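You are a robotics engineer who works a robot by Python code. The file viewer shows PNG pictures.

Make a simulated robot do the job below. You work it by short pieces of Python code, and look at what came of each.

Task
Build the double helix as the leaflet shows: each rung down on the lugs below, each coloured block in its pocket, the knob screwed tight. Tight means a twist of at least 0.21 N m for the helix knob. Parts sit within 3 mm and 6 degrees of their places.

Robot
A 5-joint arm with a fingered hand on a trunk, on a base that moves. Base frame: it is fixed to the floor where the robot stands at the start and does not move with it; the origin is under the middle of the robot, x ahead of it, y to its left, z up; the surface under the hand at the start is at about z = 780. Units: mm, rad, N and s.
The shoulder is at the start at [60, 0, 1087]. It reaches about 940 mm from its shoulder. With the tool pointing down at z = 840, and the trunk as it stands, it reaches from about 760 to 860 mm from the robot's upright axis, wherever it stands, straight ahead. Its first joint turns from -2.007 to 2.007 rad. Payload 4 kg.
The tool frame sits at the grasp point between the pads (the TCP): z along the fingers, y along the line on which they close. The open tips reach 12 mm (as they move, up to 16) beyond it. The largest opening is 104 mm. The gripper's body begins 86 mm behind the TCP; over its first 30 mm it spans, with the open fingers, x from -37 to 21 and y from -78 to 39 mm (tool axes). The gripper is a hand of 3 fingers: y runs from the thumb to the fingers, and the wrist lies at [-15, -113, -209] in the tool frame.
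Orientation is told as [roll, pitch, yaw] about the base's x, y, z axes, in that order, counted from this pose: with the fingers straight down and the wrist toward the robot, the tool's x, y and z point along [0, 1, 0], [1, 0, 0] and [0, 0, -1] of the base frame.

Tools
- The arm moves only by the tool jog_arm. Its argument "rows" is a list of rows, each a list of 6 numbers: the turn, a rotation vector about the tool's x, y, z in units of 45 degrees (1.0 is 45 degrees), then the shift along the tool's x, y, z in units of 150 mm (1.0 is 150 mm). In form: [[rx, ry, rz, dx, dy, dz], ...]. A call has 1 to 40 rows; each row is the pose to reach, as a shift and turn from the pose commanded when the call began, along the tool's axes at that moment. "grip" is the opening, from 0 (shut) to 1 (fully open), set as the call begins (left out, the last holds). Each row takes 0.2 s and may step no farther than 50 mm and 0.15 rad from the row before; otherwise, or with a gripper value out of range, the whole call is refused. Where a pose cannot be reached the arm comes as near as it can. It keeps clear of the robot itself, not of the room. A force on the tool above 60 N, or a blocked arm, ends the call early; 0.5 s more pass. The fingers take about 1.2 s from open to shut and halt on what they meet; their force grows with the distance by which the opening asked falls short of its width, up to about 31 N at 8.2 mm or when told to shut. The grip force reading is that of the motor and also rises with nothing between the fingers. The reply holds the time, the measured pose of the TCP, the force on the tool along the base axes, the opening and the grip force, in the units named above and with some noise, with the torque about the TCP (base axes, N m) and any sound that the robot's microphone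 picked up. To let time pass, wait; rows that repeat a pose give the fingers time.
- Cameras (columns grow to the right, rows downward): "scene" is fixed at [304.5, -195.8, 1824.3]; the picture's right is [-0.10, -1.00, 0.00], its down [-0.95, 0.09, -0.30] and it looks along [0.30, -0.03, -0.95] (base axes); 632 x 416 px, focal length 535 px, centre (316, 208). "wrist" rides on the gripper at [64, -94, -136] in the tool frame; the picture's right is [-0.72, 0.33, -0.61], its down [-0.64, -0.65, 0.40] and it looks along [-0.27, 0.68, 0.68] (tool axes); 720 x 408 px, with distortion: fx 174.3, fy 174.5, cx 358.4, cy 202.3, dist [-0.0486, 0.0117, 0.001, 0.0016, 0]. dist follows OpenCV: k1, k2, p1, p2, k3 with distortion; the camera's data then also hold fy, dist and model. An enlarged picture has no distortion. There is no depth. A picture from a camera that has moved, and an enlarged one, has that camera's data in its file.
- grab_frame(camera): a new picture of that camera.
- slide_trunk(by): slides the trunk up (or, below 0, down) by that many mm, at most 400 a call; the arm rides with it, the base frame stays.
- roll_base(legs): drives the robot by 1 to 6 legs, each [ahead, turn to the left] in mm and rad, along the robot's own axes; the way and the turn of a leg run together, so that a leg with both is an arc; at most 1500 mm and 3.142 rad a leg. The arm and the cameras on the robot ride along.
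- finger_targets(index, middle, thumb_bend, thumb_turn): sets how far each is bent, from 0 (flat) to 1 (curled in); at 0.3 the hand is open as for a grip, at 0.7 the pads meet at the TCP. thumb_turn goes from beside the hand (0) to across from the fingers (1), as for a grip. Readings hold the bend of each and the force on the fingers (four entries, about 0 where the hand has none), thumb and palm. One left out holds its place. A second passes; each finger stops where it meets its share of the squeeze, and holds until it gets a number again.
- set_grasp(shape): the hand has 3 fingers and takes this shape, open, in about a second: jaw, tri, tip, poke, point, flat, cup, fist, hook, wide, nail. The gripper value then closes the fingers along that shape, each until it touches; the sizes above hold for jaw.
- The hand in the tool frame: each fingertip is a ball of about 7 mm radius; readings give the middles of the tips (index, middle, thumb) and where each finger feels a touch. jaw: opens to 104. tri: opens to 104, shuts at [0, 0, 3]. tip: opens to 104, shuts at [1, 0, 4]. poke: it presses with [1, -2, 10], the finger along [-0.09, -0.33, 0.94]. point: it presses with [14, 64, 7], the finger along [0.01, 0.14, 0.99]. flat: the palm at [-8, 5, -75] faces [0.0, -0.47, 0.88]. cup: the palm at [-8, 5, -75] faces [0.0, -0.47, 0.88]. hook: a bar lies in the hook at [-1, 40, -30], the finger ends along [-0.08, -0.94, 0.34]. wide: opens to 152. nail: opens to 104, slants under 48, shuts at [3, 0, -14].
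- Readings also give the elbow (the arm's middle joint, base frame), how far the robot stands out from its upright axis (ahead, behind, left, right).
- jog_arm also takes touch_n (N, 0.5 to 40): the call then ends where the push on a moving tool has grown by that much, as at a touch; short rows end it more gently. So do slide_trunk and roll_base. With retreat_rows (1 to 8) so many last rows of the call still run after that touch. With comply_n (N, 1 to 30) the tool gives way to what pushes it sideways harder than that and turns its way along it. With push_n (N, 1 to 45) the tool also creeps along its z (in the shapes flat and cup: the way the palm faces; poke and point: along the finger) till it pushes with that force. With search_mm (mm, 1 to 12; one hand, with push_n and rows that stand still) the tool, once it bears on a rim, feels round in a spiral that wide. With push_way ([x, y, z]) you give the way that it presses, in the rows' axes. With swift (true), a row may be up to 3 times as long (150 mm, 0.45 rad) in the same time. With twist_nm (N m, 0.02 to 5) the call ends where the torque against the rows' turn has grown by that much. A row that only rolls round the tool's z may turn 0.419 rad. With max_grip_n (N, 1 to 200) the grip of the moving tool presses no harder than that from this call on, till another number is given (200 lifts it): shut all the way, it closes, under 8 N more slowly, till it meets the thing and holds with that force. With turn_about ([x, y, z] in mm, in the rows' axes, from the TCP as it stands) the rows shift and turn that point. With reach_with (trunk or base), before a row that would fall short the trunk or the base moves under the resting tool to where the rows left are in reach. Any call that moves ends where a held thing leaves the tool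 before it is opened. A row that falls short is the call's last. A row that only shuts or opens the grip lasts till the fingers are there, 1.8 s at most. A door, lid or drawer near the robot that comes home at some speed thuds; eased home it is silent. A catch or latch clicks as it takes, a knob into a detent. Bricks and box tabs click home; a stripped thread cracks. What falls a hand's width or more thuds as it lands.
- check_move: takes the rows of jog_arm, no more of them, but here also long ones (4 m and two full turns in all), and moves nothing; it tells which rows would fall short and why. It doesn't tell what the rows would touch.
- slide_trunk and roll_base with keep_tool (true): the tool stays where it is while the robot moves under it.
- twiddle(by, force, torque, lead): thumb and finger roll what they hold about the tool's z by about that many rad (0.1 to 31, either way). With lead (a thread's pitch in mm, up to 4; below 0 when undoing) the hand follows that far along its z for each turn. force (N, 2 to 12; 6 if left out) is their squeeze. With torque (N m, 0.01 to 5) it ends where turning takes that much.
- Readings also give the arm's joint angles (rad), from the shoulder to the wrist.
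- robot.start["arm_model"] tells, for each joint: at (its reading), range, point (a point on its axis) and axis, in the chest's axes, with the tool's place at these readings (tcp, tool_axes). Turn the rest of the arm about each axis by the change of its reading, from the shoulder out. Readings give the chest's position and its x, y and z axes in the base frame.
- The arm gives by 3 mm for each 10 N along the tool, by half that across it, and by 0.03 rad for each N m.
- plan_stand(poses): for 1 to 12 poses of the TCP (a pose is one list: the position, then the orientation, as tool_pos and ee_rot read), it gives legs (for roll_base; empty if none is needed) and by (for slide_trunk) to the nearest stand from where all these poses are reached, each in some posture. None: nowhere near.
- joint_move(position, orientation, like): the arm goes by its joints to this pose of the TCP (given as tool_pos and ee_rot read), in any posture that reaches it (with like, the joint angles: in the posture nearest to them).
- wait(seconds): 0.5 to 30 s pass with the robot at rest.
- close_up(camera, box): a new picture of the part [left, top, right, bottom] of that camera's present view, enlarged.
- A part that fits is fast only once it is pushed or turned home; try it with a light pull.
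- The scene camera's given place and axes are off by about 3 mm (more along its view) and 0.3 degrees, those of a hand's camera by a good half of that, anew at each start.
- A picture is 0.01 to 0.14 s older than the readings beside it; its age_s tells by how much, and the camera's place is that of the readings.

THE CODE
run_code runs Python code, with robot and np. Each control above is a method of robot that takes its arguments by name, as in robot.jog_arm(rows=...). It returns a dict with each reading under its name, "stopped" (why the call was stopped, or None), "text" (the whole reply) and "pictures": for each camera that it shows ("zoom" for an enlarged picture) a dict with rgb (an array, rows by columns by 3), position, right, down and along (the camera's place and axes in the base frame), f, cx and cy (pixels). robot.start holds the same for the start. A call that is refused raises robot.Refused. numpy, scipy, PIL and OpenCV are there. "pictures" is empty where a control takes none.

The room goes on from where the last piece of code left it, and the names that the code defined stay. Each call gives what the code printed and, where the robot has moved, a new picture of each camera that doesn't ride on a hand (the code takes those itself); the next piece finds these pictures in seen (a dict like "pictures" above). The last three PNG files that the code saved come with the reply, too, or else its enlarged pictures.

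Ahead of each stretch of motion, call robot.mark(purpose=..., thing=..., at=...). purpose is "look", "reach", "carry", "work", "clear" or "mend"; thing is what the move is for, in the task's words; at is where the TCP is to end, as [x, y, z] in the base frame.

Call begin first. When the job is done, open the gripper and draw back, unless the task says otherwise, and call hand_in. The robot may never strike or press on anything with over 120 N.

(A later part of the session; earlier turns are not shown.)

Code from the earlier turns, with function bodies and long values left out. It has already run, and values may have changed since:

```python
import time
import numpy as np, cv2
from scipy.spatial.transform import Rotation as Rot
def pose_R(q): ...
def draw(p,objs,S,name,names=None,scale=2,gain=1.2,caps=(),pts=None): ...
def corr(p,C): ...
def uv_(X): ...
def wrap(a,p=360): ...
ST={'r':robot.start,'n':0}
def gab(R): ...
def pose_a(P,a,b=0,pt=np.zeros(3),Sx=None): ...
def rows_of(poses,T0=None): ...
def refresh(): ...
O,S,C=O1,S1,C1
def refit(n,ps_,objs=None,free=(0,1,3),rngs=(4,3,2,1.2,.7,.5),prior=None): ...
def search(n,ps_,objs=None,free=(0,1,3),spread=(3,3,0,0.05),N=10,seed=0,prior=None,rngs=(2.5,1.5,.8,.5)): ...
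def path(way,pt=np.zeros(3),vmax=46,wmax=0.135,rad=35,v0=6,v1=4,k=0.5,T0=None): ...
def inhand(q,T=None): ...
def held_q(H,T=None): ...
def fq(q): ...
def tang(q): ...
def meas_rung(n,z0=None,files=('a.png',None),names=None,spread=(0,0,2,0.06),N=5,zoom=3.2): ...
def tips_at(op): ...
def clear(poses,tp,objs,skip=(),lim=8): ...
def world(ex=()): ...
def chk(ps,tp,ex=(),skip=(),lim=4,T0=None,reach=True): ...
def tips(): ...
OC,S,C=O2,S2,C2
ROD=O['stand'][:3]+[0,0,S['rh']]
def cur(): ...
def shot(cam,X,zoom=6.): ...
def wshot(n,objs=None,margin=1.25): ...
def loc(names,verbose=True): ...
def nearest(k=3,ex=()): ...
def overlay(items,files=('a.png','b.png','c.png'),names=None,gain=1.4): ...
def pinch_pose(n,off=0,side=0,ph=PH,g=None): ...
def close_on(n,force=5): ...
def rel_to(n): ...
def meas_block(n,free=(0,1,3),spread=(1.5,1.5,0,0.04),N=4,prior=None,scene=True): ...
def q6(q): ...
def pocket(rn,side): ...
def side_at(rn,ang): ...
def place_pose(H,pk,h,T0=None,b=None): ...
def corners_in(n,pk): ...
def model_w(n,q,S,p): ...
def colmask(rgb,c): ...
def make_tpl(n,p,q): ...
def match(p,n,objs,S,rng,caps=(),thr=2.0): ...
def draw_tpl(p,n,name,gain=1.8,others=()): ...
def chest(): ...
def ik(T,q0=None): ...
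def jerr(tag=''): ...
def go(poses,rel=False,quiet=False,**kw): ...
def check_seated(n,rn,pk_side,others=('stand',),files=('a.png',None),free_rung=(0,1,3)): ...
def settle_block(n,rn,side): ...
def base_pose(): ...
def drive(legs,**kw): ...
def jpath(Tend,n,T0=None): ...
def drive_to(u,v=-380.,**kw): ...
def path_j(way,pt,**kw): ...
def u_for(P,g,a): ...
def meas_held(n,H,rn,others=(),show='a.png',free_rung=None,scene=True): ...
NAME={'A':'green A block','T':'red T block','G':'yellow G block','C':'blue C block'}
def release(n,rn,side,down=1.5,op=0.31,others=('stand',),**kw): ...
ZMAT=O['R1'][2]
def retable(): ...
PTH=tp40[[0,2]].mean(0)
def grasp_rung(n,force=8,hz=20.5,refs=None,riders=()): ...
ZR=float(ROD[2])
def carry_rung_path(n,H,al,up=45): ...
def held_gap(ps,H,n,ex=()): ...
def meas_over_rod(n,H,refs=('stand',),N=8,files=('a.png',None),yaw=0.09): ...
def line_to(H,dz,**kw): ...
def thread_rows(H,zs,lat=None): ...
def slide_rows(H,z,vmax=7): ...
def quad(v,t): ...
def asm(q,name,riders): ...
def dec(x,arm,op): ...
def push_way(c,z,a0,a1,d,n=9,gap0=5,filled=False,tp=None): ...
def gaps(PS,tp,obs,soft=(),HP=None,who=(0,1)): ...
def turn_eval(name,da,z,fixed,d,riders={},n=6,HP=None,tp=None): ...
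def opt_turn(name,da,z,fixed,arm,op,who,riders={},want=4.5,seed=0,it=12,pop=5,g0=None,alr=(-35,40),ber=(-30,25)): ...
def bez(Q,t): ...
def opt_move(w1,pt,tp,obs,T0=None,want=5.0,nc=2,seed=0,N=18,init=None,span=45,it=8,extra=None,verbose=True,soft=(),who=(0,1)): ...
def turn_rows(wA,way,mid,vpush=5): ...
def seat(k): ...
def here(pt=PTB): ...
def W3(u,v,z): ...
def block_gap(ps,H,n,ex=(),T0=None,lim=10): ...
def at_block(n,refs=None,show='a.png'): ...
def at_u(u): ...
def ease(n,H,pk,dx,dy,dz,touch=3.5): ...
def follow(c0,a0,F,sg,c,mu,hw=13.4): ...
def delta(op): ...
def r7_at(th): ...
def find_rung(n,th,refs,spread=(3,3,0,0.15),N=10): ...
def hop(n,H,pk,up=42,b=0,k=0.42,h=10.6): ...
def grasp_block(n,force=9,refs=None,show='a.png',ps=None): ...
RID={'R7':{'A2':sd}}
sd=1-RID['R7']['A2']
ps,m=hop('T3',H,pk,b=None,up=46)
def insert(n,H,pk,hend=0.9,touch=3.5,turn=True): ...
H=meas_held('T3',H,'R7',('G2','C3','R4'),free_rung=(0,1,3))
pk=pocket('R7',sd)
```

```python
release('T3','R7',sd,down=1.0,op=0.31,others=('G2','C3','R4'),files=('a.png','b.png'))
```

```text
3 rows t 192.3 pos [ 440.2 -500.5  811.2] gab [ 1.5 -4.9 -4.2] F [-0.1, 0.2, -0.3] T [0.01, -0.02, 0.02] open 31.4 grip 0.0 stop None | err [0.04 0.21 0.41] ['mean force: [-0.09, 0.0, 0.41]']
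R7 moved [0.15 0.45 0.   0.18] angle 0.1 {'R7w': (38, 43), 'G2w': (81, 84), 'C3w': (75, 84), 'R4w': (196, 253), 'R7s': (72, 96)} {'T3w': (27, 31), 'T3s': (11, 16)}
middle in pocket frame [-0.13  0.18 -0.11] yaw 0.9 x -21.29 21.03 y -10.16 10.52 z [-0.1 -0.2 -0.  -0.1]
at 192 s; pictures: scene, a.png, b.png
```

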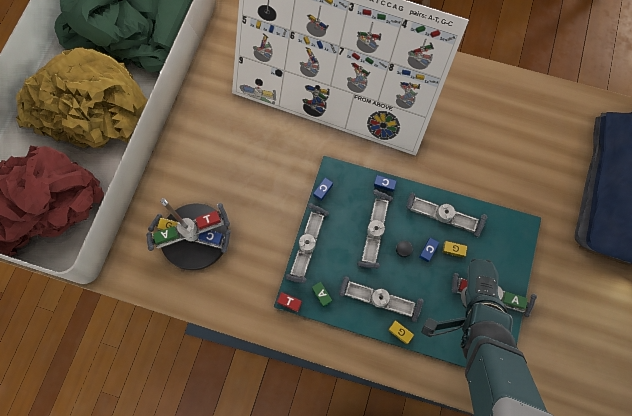

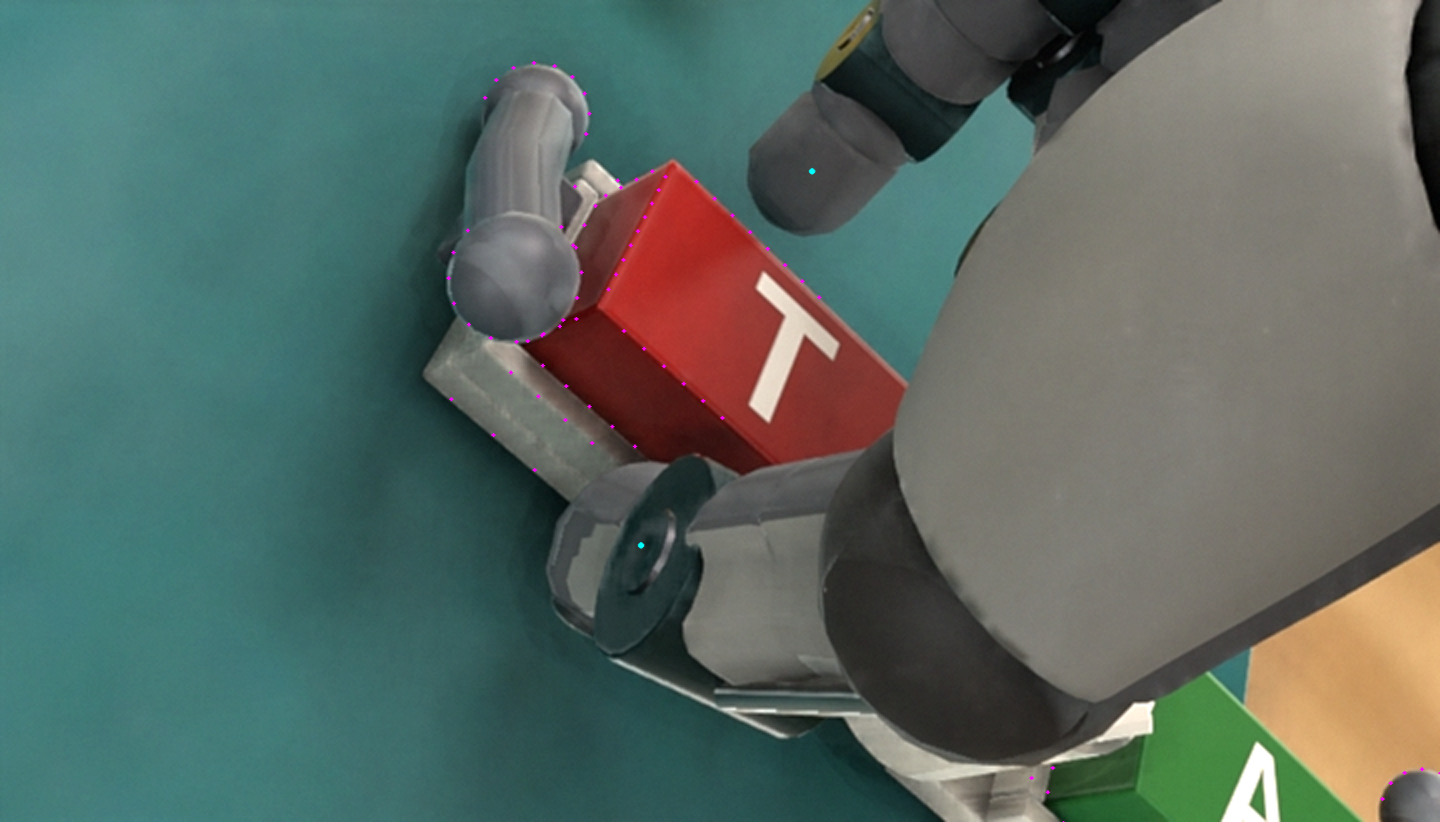

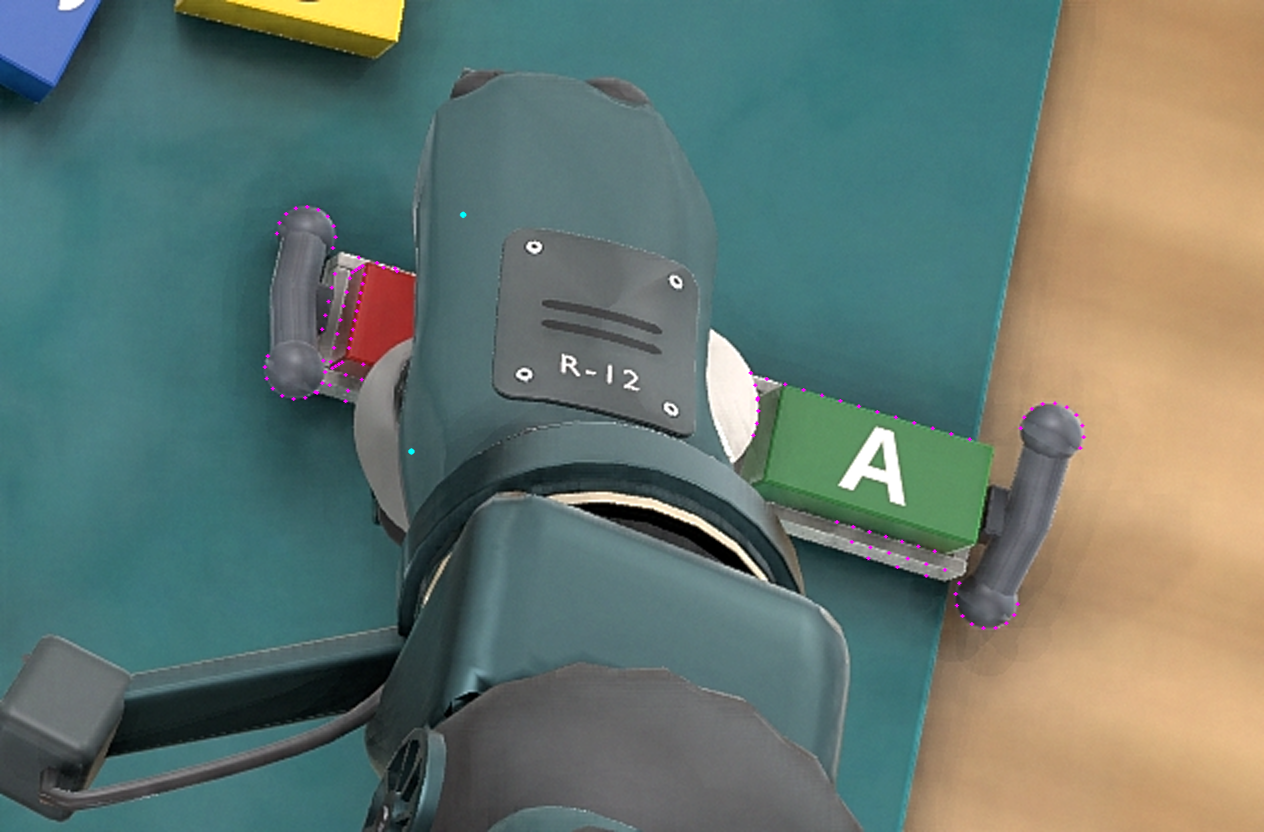

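```python
RID['R7']['T3']=sd
def sync(rn):
    for b,s_ in RID.get(rn,{}).items():
        q=q6(O[rn]);R=pose_R(q);X=q[:3]+R@[41.47*(1 if s_==0 else -1),0,S['pz']];O[b]=np.r_[X,q[3:]] if abs(q[4:]).max()>0 else np.r_[X,q[3]]
sync('R7')
def near_obs(X,r=170,ex=()): return {k:v for k,v in world(ex).items() if np.linalg.norm(v[:2]-X[:2])<r}
G=O['R7'][:3]+[0,0,21.0];AR=22
print(clear([pose_a(G,AR,0,PTH)],tips_at(45),world(),lim=8),clear([pose_a(G,AR,0,PTH)],tips_at(28),world(('R7',)),lim=8))
wA=opt_move((G,AR,0),PTH,tips_at(45),near_obs(G,120),want=6,it=5,span=30)
ps=path(wA,pt=PTH,rad=50,vmax=22,v0=6,v1=4,wmax=0.2);cl=chk(ps,tips_at(45),lim=7)
for p in ps: print(uv_(p[0]+p[1]@PTH),round((p[0]+p[1]@PTH)[2]-ZMAT,1),gab(p[1]).round(1))
```

```text
{('th3', 'R7'): (6.8, 0), ('ix3', 'R7'): (7.3, 0), ('md1', 'A2'): (7.6, 0), ('ix3', 'A2'): (7.3, 0), ('th3', 'T3'): (6.8, 0)} {('md1', 'A2'): (7.6, 0), ('ix3', 'A2'): (3.5, 0), ('th3', 'T3'): (3.0, 0)}
length 46 (straight 46) cost 65 ends 9.85 6.75 min inside (5.96, 'ix3/R7')  ctl [-4.0, -10.0, 0.0, 6.0, 1.0, 11.0, 8.0, -0.0, -5.0, -0.0]
12 rows; every row is in reach ; gaps {('md1', 'R7'): (6.0, 6), ('md2', 'R7'): (6.2, 6), ('th3', 'R7'): (6.8, 11), ('th3', 'T3'): (6.2, 7), ('ix3', 'R7'): (6.0, 8)}
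[293.84 218.84] 18.5 [-0.1 -3.9 -4. ]
[296.8  218.93] 18.6 [-2.6 -2.2 -3.8]
[301.34 219.23] 18.8 [-6.5  0.5 -3.4]
[306.25 219.82] 19.0 [-11.    3.5  -3. ]
[310.95 220.64] 19.3 [-15.4   6.4  -2.5]
[315.53 221.41] 19.6 [-19.8   9.4  -1.9]
[320.3  221.57] 20.0 [-24.2  12.4  -1.4]
[325.46 220.94] 20.3 [-28.5  15.4  -0.9]
[330.59 219.85] 20.6 [-32.5  18.2  -0.5]
[334.09 218.95] 20.8 [-35.   20.1  -0.3]
[336.32 218.35] 20.9 [-36.6  21.3  -0.1]
[337.72 217.96] 21.0 [-37.5  22.    0. ]
at 192 s; pictures: scene
```

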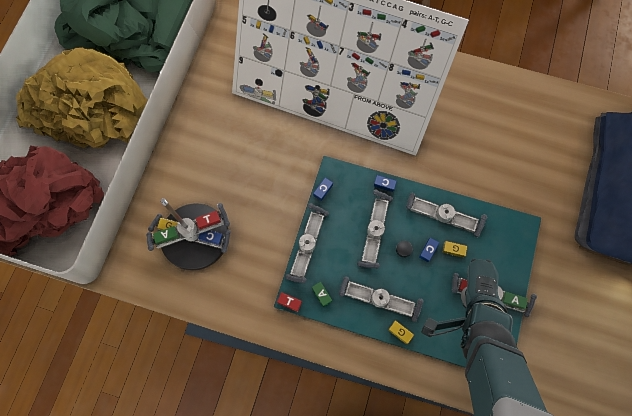

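```python
robot.mark(purpose='reach',thing='rung 3',at=list(map(float,ps[-1][0])))
r=go(ps,grip=0.44)
def at_rung(n,refs):
    loc(refs);qw=shot('wrist',O[n][:3]+[0,0,15],3.2);qs=shot('scene',O[n][:3],4.8)
    q0=O[n].copy();O[n],e=search(n,[qw,qs],N=4,spread=(1.5,1.5,0,0.03));sync(n);print(n,'moved',fq(O[n]-q0),e,'pinch',rel_to(n))
    overlay([qw,qs],files=('a.png','b.png'),names=[n]+list(RID.get(n,{})),gain=1.4)
at_rung('R7',['G2','R4','C3'])
```

```text
12 rows t 195.0 pos [ 420.7 -544.1  812.7] gab [-37.3  21.7   0. ] F [0.5, -0.3, -0.5] T [-0.02, 0.01, -0.06] open 44.2 grip 0.1 stop None | err [-0.08 -0.2   0.38] []
view [-1.15 -0.11  1.43  0.71  0.22 -0.51] tool shift [ 0.85  0.1  -0.4 ] {'G2w': (70, 70), 'R4w': (218, 246), 'C3w': (75, 79)}
R7 moved [ 0.06 -0.03  0.   -0.02] (166, 244, 0.086) pinch [ 0.22  0.71 21.14]
at 195 s; pictures: scene, a.png, b.png
```

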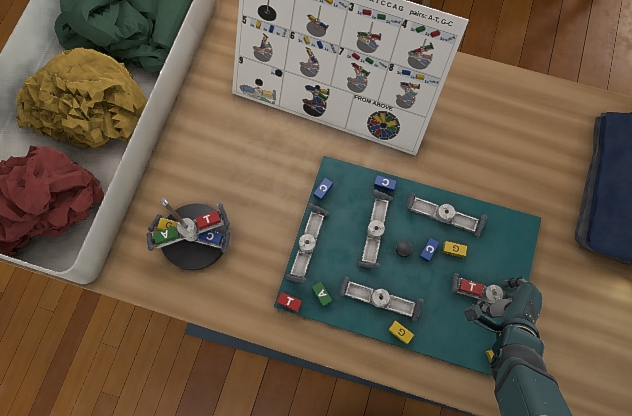

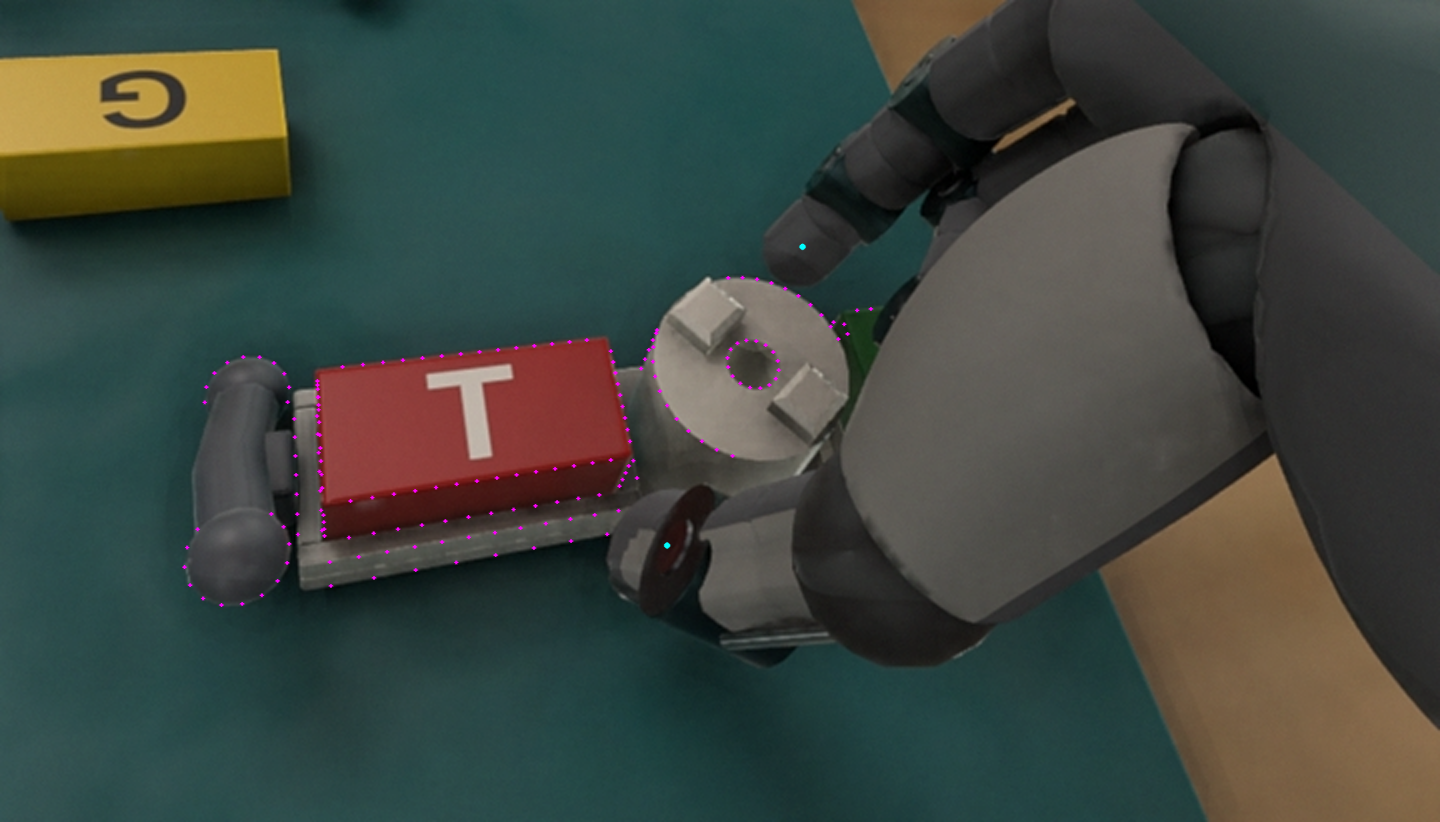

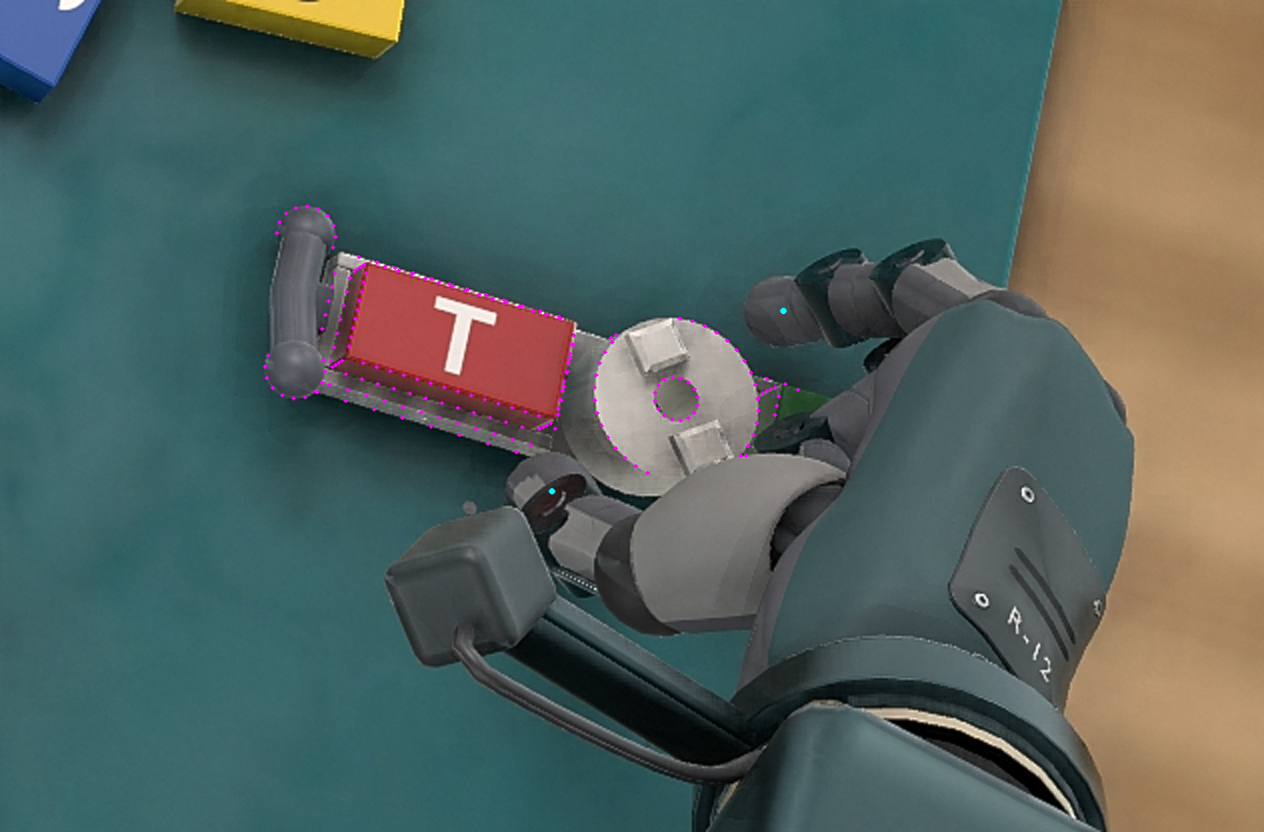

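```python
def grasp_rung(n,force=8,hz=20.7,refs=None):
    T=cur();mid=T[0]+T[1]@tips()[[0,2]].mean(0);d=O[n][:3]+[0,0,hz]-mid
    ps=[(T[0]+d*0.7,T[1]),(T[0]+d,T[1])] if np.linalg.norm(d)>1.2 else [T]
    r=go(ps,rel=0.7 if len(ps)>1 else True,grip=0.0,max_grip_n=force);time.sleep(1.0);refresh();ST['cmd_n']=-1
    loc(refs)
    qw=shot('wrist',O[n][:3]+[0,0,15],3.2);qs=shot('scene',O[n][:3],4.8)
    q0=q6(O[n]);O[n],e=search(n,[qw,qs],N=7,spread=(2,2,0,0.06));O[n]=q6(O[n]);sync(n)
    O[n],e=refit(n,[qw,qs],free=range(6),rngs=(.8,.5),prior=0.3);sync(n)
    print(n,'moved',fq(O[n]-q0),'angle %.1f'%tang(O[n]),e,'pinch',rel_to(n),'tips',tips()[0],tips()[2])
    overlay([qw],files=('a.png',),names=[n]+list(RID.get(n,{})),gain=1.4)
    return inhand(O[n])
H=grasp_rung('R7',force=9,refs=['G2','R4','C3'])
al=gab(cur()[1])[1]
ps=carry_rung_path('R7',H,al)
chk(ps,tips(),ex=('R7','A2','T3'),lim=8);print(held_gap(ps,H,'R7',ex=('A2','T3')))
for p in ps[::2]+[ps[-1]]: print(uv_(p[0]+p[1]@H[0]),round((p[0]+p[1]@H[0])[2],1),gab(p[1]),round(tang(held_q(H,p)),1))
T_=ps[-1];print(robot.check_move(rows=rows_of([T_,(T_[0]-[0,0,80],T_[1]),(T_[0]-[0,0,170],T_[1])]))['text'].split('\n')[0])
```

```text
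1 rows t 196.5 pos [ 420.7 -544.2  812.5] gab [-37.3  21.8   0.1] F [0.1, -1.0, 0.1] T [-0.03, -0.01, 0.01] open 24.2 grip 9.2 stop None | err [-0.87 -0.28  0.23] ['mean force: [0.02, 0.13, 0.08]']
view [-1.11 -0.46  1.82  0.71  0.16 -0.51] tool shift [ 0.93  0.06 -0.4 ] {'G2w': (70, 70), 'R4w': (220, 245), 'C3w': (75, 79)}
R7 moved [-0.74  0.91 -0.1  -2.66 -0.16 -0.21] angle -2.6 (228, 0.08) pinch [-0.49 -0.05 21.08] tips [ 0.03 17.11  3.92] [ -0.07 -22.92   2.91]
22 rows; every row is in reach ; gaps {}
{}
[337.17 216.99] 795.1 [-37.21  21.7    0.03] -2.6
[335.83 216.86] 819.2 [-37.08  21.7    0.02] -2.5
[301.81 213.54] 863.6 [-33.89  21.7    0.  ] 0.7
[219.86 205.53] 898.5 [-25.95  21.7    0.  ] 8.7
[137.79 197.51] 933.2 [-17.85  21.7   -0.  ] 16.8
[ 55.74 189.5 ] 967.9 [-9.92 21.7   0.  ] 24.7
[-26.29 181.48] 1002.5 [-2.44 21.7   0.  ] 32.2
[-108.84  173.42] 1035.9 [ 4.45 21.7   0.  ] 39.1
[-193.2   165.17] 1051.6 [10.74 21.7   0.  ] 45.3
[-239.23  160.68] 1050.6 [13.85 21.7   0.  ] 48.5
[-249.56  159.67] 1035.6 [14.52 21.7   0.  ] 49.1
[-249.7   159.65] 1030.7 [14.53 21.7   0.  ] 49.1
every row is in reach
at 197 s; pictures: scene, a.png
```

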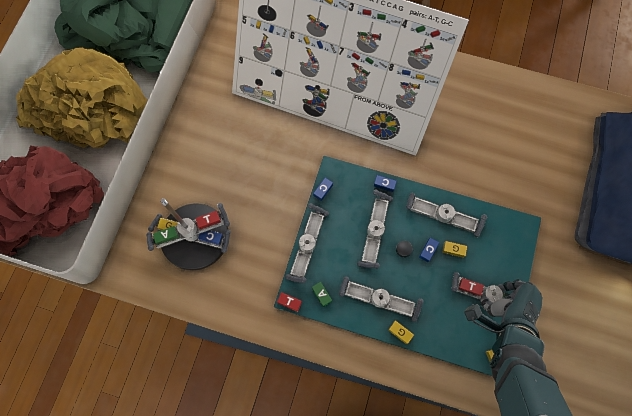

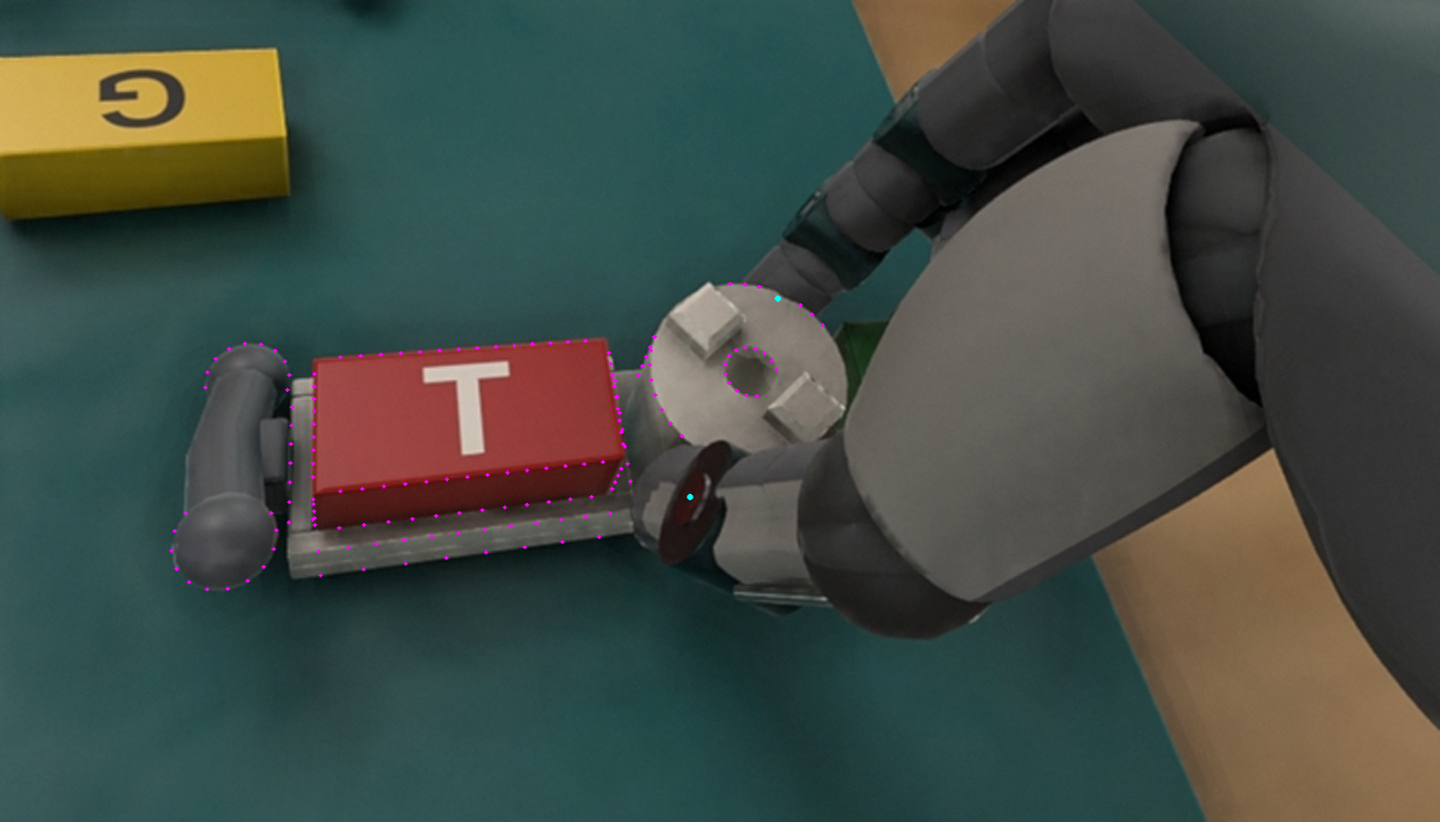

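```python
def meas_over_rod(n,H,refs=('stand',),N=8,files=('a.png',None),yaw=0.09):
    refresh();O[n]=held_q(H);sync(n);loc(list(refs));O[n]=held_q(H);sync(n)
    qw=shot('wrist',O[n][:3]+[0,0,12],3.0);qs=shot('scene',O[n][:3]+[0,0,10],3.8)
    q0=O[n].copy();O[n],e=search(n,[qw,qs],free=(0,1,2,3),spread=(1,1,.5,yaw),N=N,rngs=(3,2,1.2,.7));sync(n)
    O[n],e=search(n,[qw,qs],free=range(6),spread=(.7,.7,.7,.01,.03,.03),N=5);sync(n)
    H2=inhand(O[n]);print(n,'vs rod',(O[n][:3]-ROD).round(2),'angle %.1f'%tang(O[n]),'tilt',fq(O[n])[4:],e,'in-hand change',H2[0]-H[0],np.degrees(Rot.from_matrix(H2[1]@H[1].T).as_rotvec()))
    for p,f in zip((qw,qs),files):
        if f: draw(corr(p,C),O,S,f,names=[n,'stand']+list(RID.get(n,{})),caps=p['caps'],gain=1.5)
    return H2
robot.mark(purpose='carry',thing='rung 3',at=list(map(float,np.r_[ROD[:2],seat(3)+25])))
r=go(ps)
H=meas_over_rod('R7',H,refs=('stand','R6','R2','A1','T1'),files=('a.png','b.png'))
```

```text
22 rows t 201.3 pos [ 596.2   22.  1054.5] gab [14.4 21.9 -0.2] F [0.2, -0.7, 0.1] T [0.03, -0.06, -0.02] open 24.2 grip 9.0 stop None | err [-0.3  -0.02 -1.15] []
view [-0.27 -1.58 -0.33 -0.41 -0.19  0.5 ] tool shift [-0.18 -0.26  0.65] {'standw': (32, 75), 'R6w': (56, 111), 'R2w': (108, 177), 'A1w': (37, 45), 'T1w': (27, 49)}
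R7 vs rod [-0.22 -0.28 13.15] angle 47.8 tilt [ 0.25 -0.44] (77, 136, 0.094) in-hand change [-0.16  0.14  0.31] [-0.25  0.06  1.08]
at 201 s; pictures: scene, a.png, b.png
```

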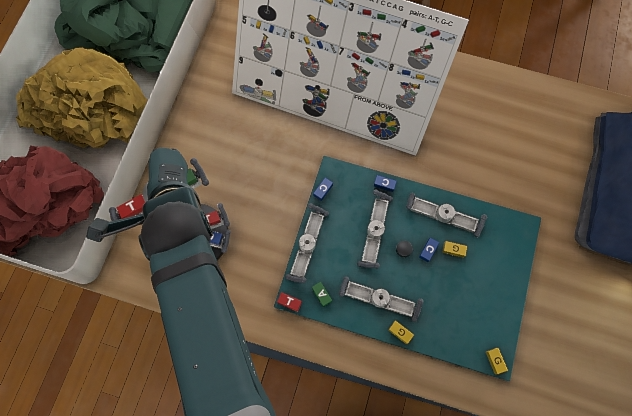

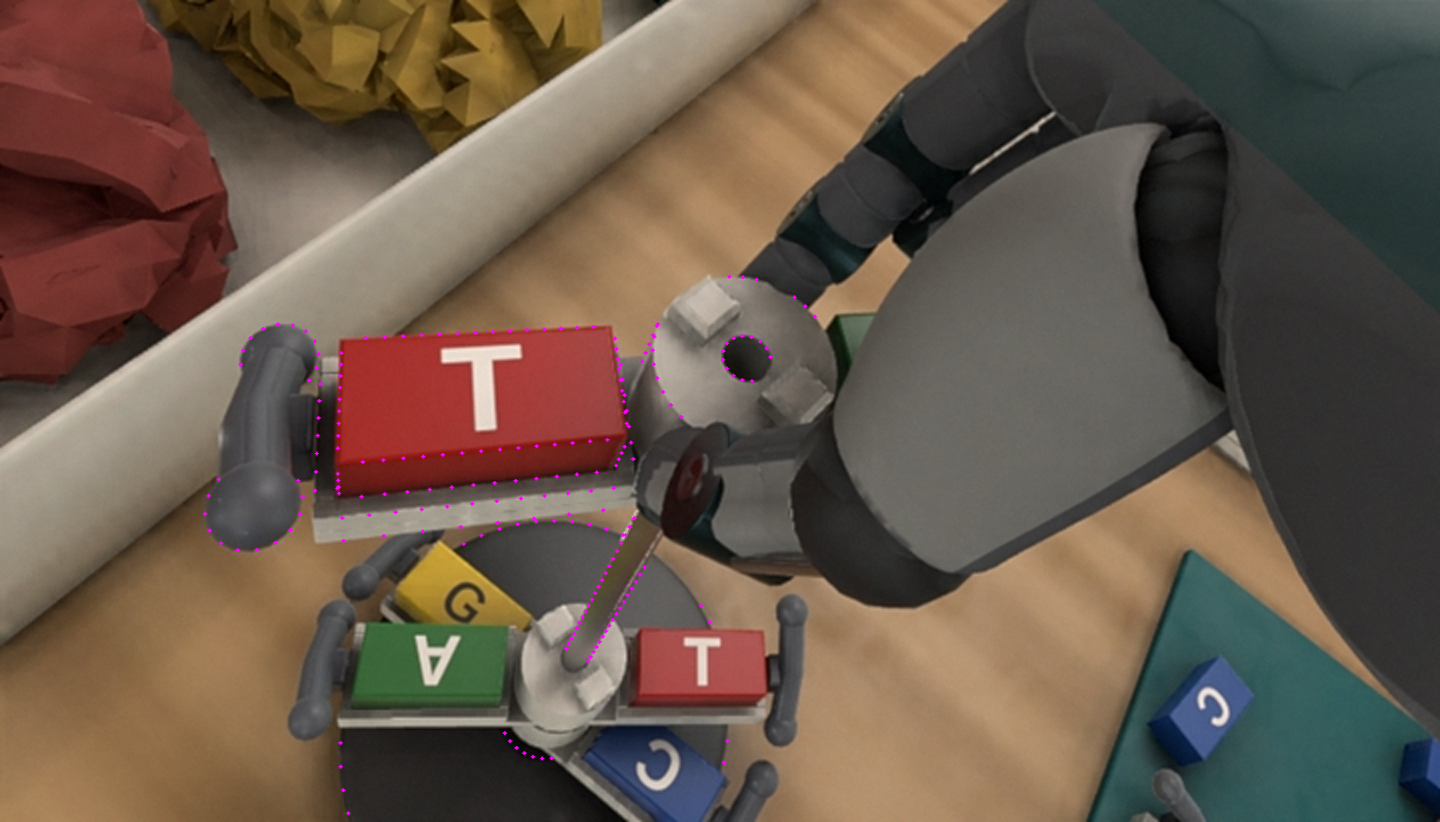

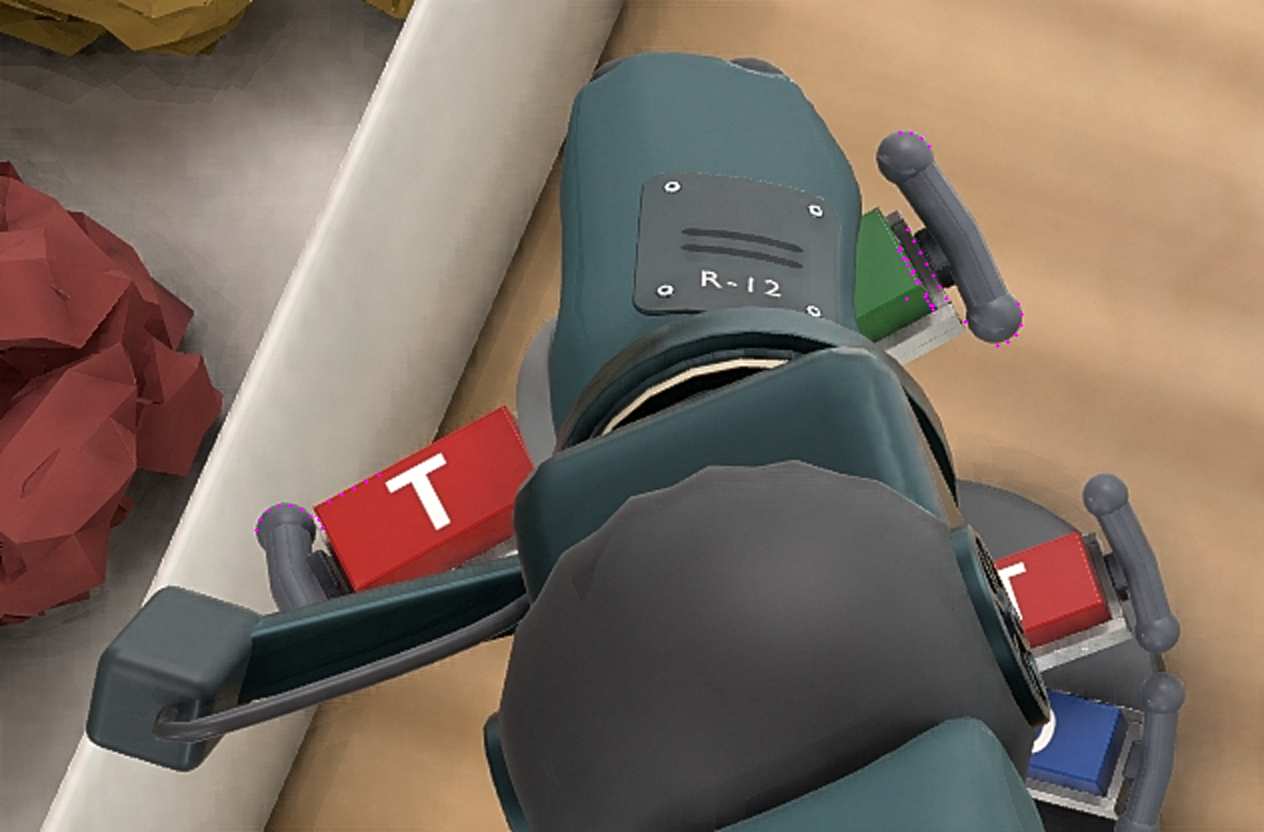

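```python
def sink_and_thread(n,H,refs,depth=34):
    T=cur();g=gab(T[1]);s=np.array(O[n][:3]);h0=s[2]-ZR
    ps=[pose_a(np.r_[ROD[:2]+(s[:2]-ROD[:2])*f,ZR+z],g[1],g[2],H[0]) for f,z in((0.5,h0-3),(0,(h0-3+3)/2+0.5),(0,4.6),(0,3.0))]
    r=go(ps,rel=0.7)
    H=meas_over_rod(n,H,refs=refs,yaw=0.04,N=5,files=('b.png',None));d=O[n][:3]-ROD
    if np.linalg.norm(d[:2])>2.5 or abs(fq(O[n])[4:]).max()>3.5 or d[2]<0: print('not threading yet');return H,False
    zs=[d[2],min(d[2],1.2)]+[0.1,-1.2,-3,-5,-7.5,-10.5,-14,-18,-22.5,-27,-31,-34]
    r=go(thread_rows(H,[z for z in zs if z>=-depth]),rel=0.7,touch_n=7)
    H=meas_over_rod(n,H,refs=refs,yaw=0.05,N=5);return H,not r['stopped']
H,ok=sink_and_thread('R7',H,('stand','R6','R2','A1','T1'))
```

```text
4 rows t 202.6 pos [ 595.8   22.9 1044.3] gab [14.4 21.9 -0.1] F [0.1, -0.9, -1.0] T [-0.02, 0.02, 0.02] open 24.2 grip 9.0 stop None | err [ 0.61  1.18 -0.47] []
view [-0.51 -0.54  0.34 -0.44 -0.31 -0.15] tool shift [-0.35 -0.35 -0.09] {'standw': (19, 66), 'R6w': (56, 111), 'R2w': (137, 177), 'A1w': (38, 46), 'T1w': (24, 53)}
R7 vs rod [0.15 0.83 2.47] angle 47.9 tilt [ 0.32 -0.28] (80, 138, 0.084) in-hand change [-0.03 -0.07 -0.04] [ 0.08 -0.02  0.02]
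14 rows t 205.7 pos [ 596.1   21.1 1005.9] gab [14.4 21.9 -0.1] F [-1.1, -0.8, -0.4] T [0.04, 0.03, 0.01] open 23.2 grip 9.2 stop None | err [ 0.8  -0.6  -0.12] []
view [-0.25  1.45  0.12 -0.44  0.29  0.43] tool shift [-0.66  0.27  0.3 ] {'standw': (33, 69), 'R6w': (39, 82), 'R2w': (114, 157), 'A1w': (31, 45), 'T1w': (22, 39)}
R7 vs rod [  0.26   0.13 -34.17] angle 48.8 tilt [0.95 0.05] (76, 141, 0.097) in-hand change [0.33 0.1  0.52] [ 0.65  0.62 -0.82]
at 206 s; pictures: scene, b.png, a.png
```

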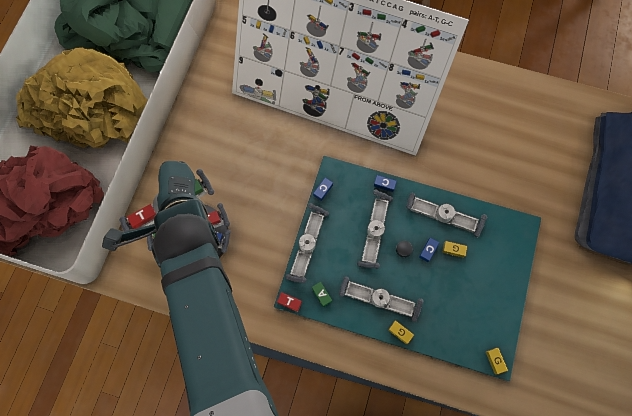

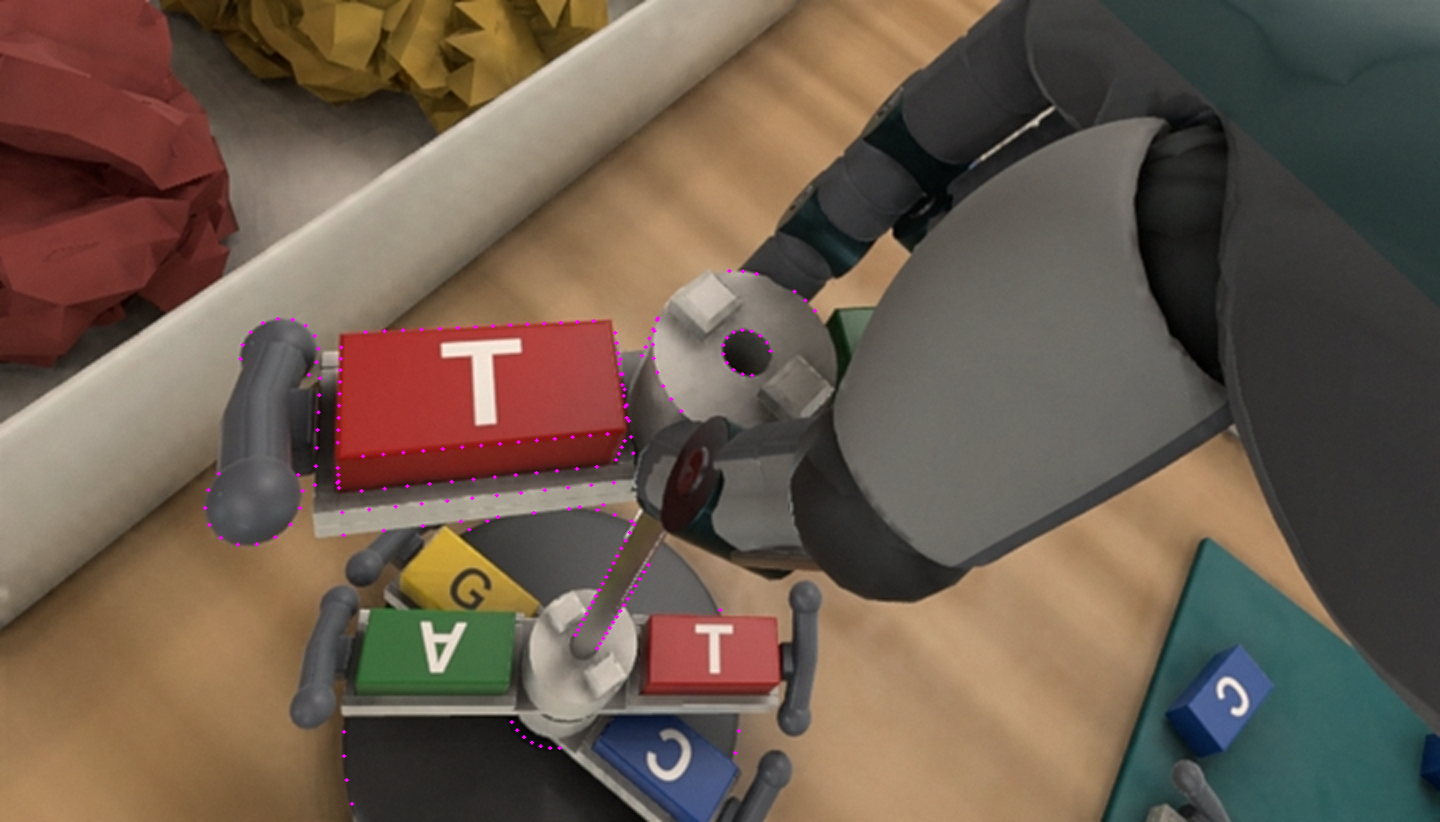

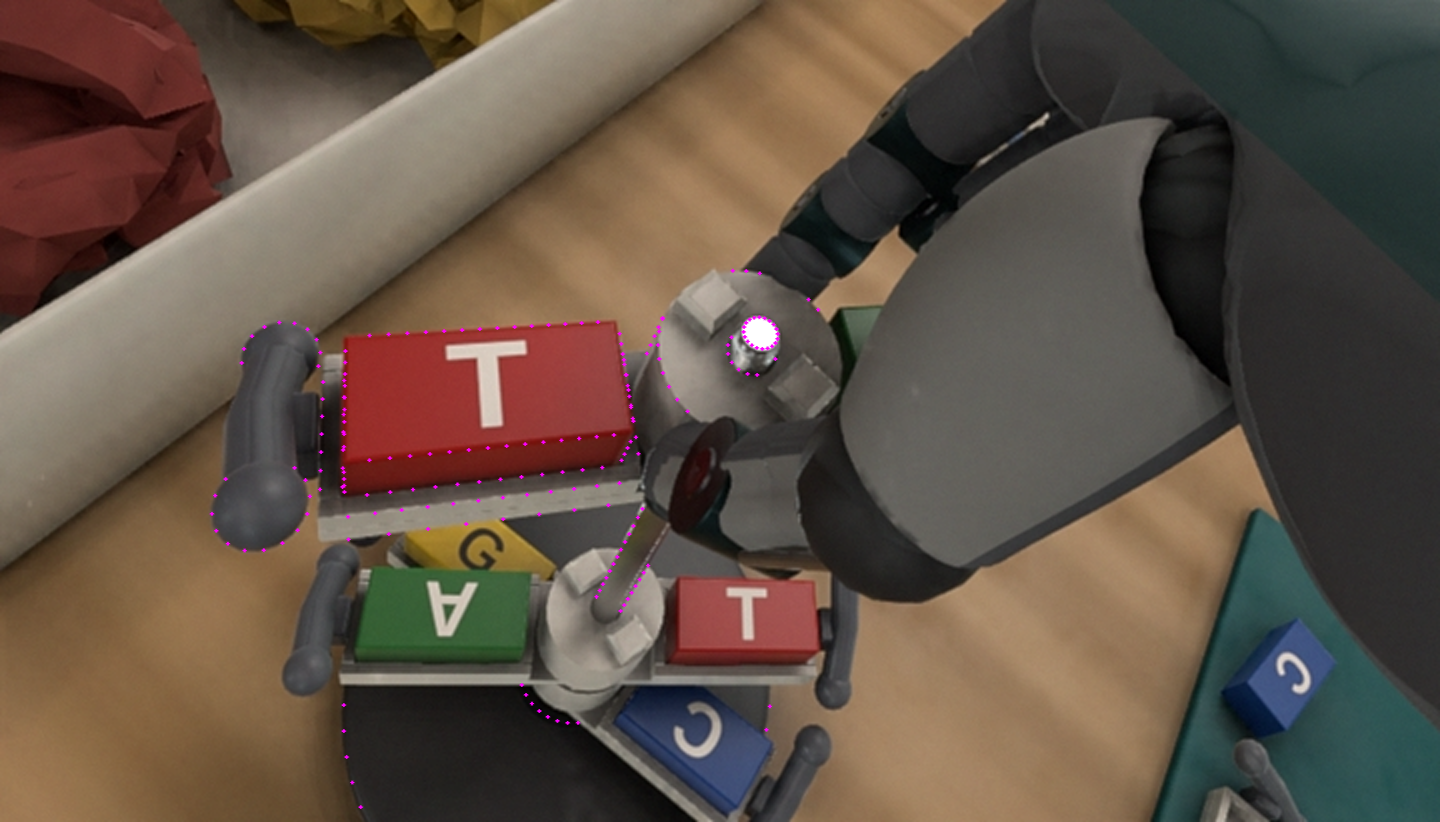

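```python
def lower_rung(n,H,k,refs,op=0.47,grip=6):
    rid=tuple(RID.get(n,{}));ps=slide_rows(H,seat(k)+4.6)
    cl=chk(ps,tips(),ex=(n,)+rid,lim=7)
    if min([v[0] for v in cl.values()]+[9])<4: return False
    r=go(ps,rel=0.5,max_grip_n=grip,touch_n=8);O[n]=held_q(H);sync(n);hz=O[n][2]-seat(k);print('rung bottom above its seat %.1f'%hz)
    if hz>8: return False
    T=cur();robot.mark(purpose='clear',thing='rung %d'%k,at=list(map(float,T[0])))
    r=go([T]*2,rel=True,grip=op)
    refresh();O[n]=np.array(O[n][:4]);O[n][2]=seat(k)+4.6;sync(n);loc(list(refs))
    _=meas_rung(n,z0=seat(k)+4.6,names=[n],files=('a.png','b.png'));sync(n);print('above its seat %.2f'%(O[n][2]-seat(k)));return True
ok=lower_rung('R7',H,3,('stand','R6','R2','A1'))
```

```text
20 rows; every row is in reach ; gaps {}
20 rows t 211.0 pos [596.4  22.1 891.3] gab [14.4 21.9 -0.2] F [-0.2, 1.6, 1.1] T [0.03, -0.03, -0.01] open 23.5 grip 6.0 stop None | err [-0.33 -0.18 -0.47] []
rung bottom above its seat 4.1
2 rows t 212.3 pos [596.3  21.6 891.2] gab [14.4 21.9 -0.2] F [-0.2, -1.3, -0.1] T [-0.01, 0.01, -0.01] open 49.1 grip 0.1 stop None | err [-0.05 -0.52 -0.13] ['mean force: [0.06, 0.84, 0.28]']
view [-0.62 -0.83  0.08  0.09  0.56  0.64] tool shift [0.21 0.48 0.73] {'standw': (27, 50), 'R6w': (38, 61), 'R2w': (12, 17)}
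R7 off rod [-0.26 -0.3 ] above collar 60.70 angle 47.4 (74, 139, 0.122)
above its seat 4.90
at 212 s; pictures: scene, a.png, b.png
```

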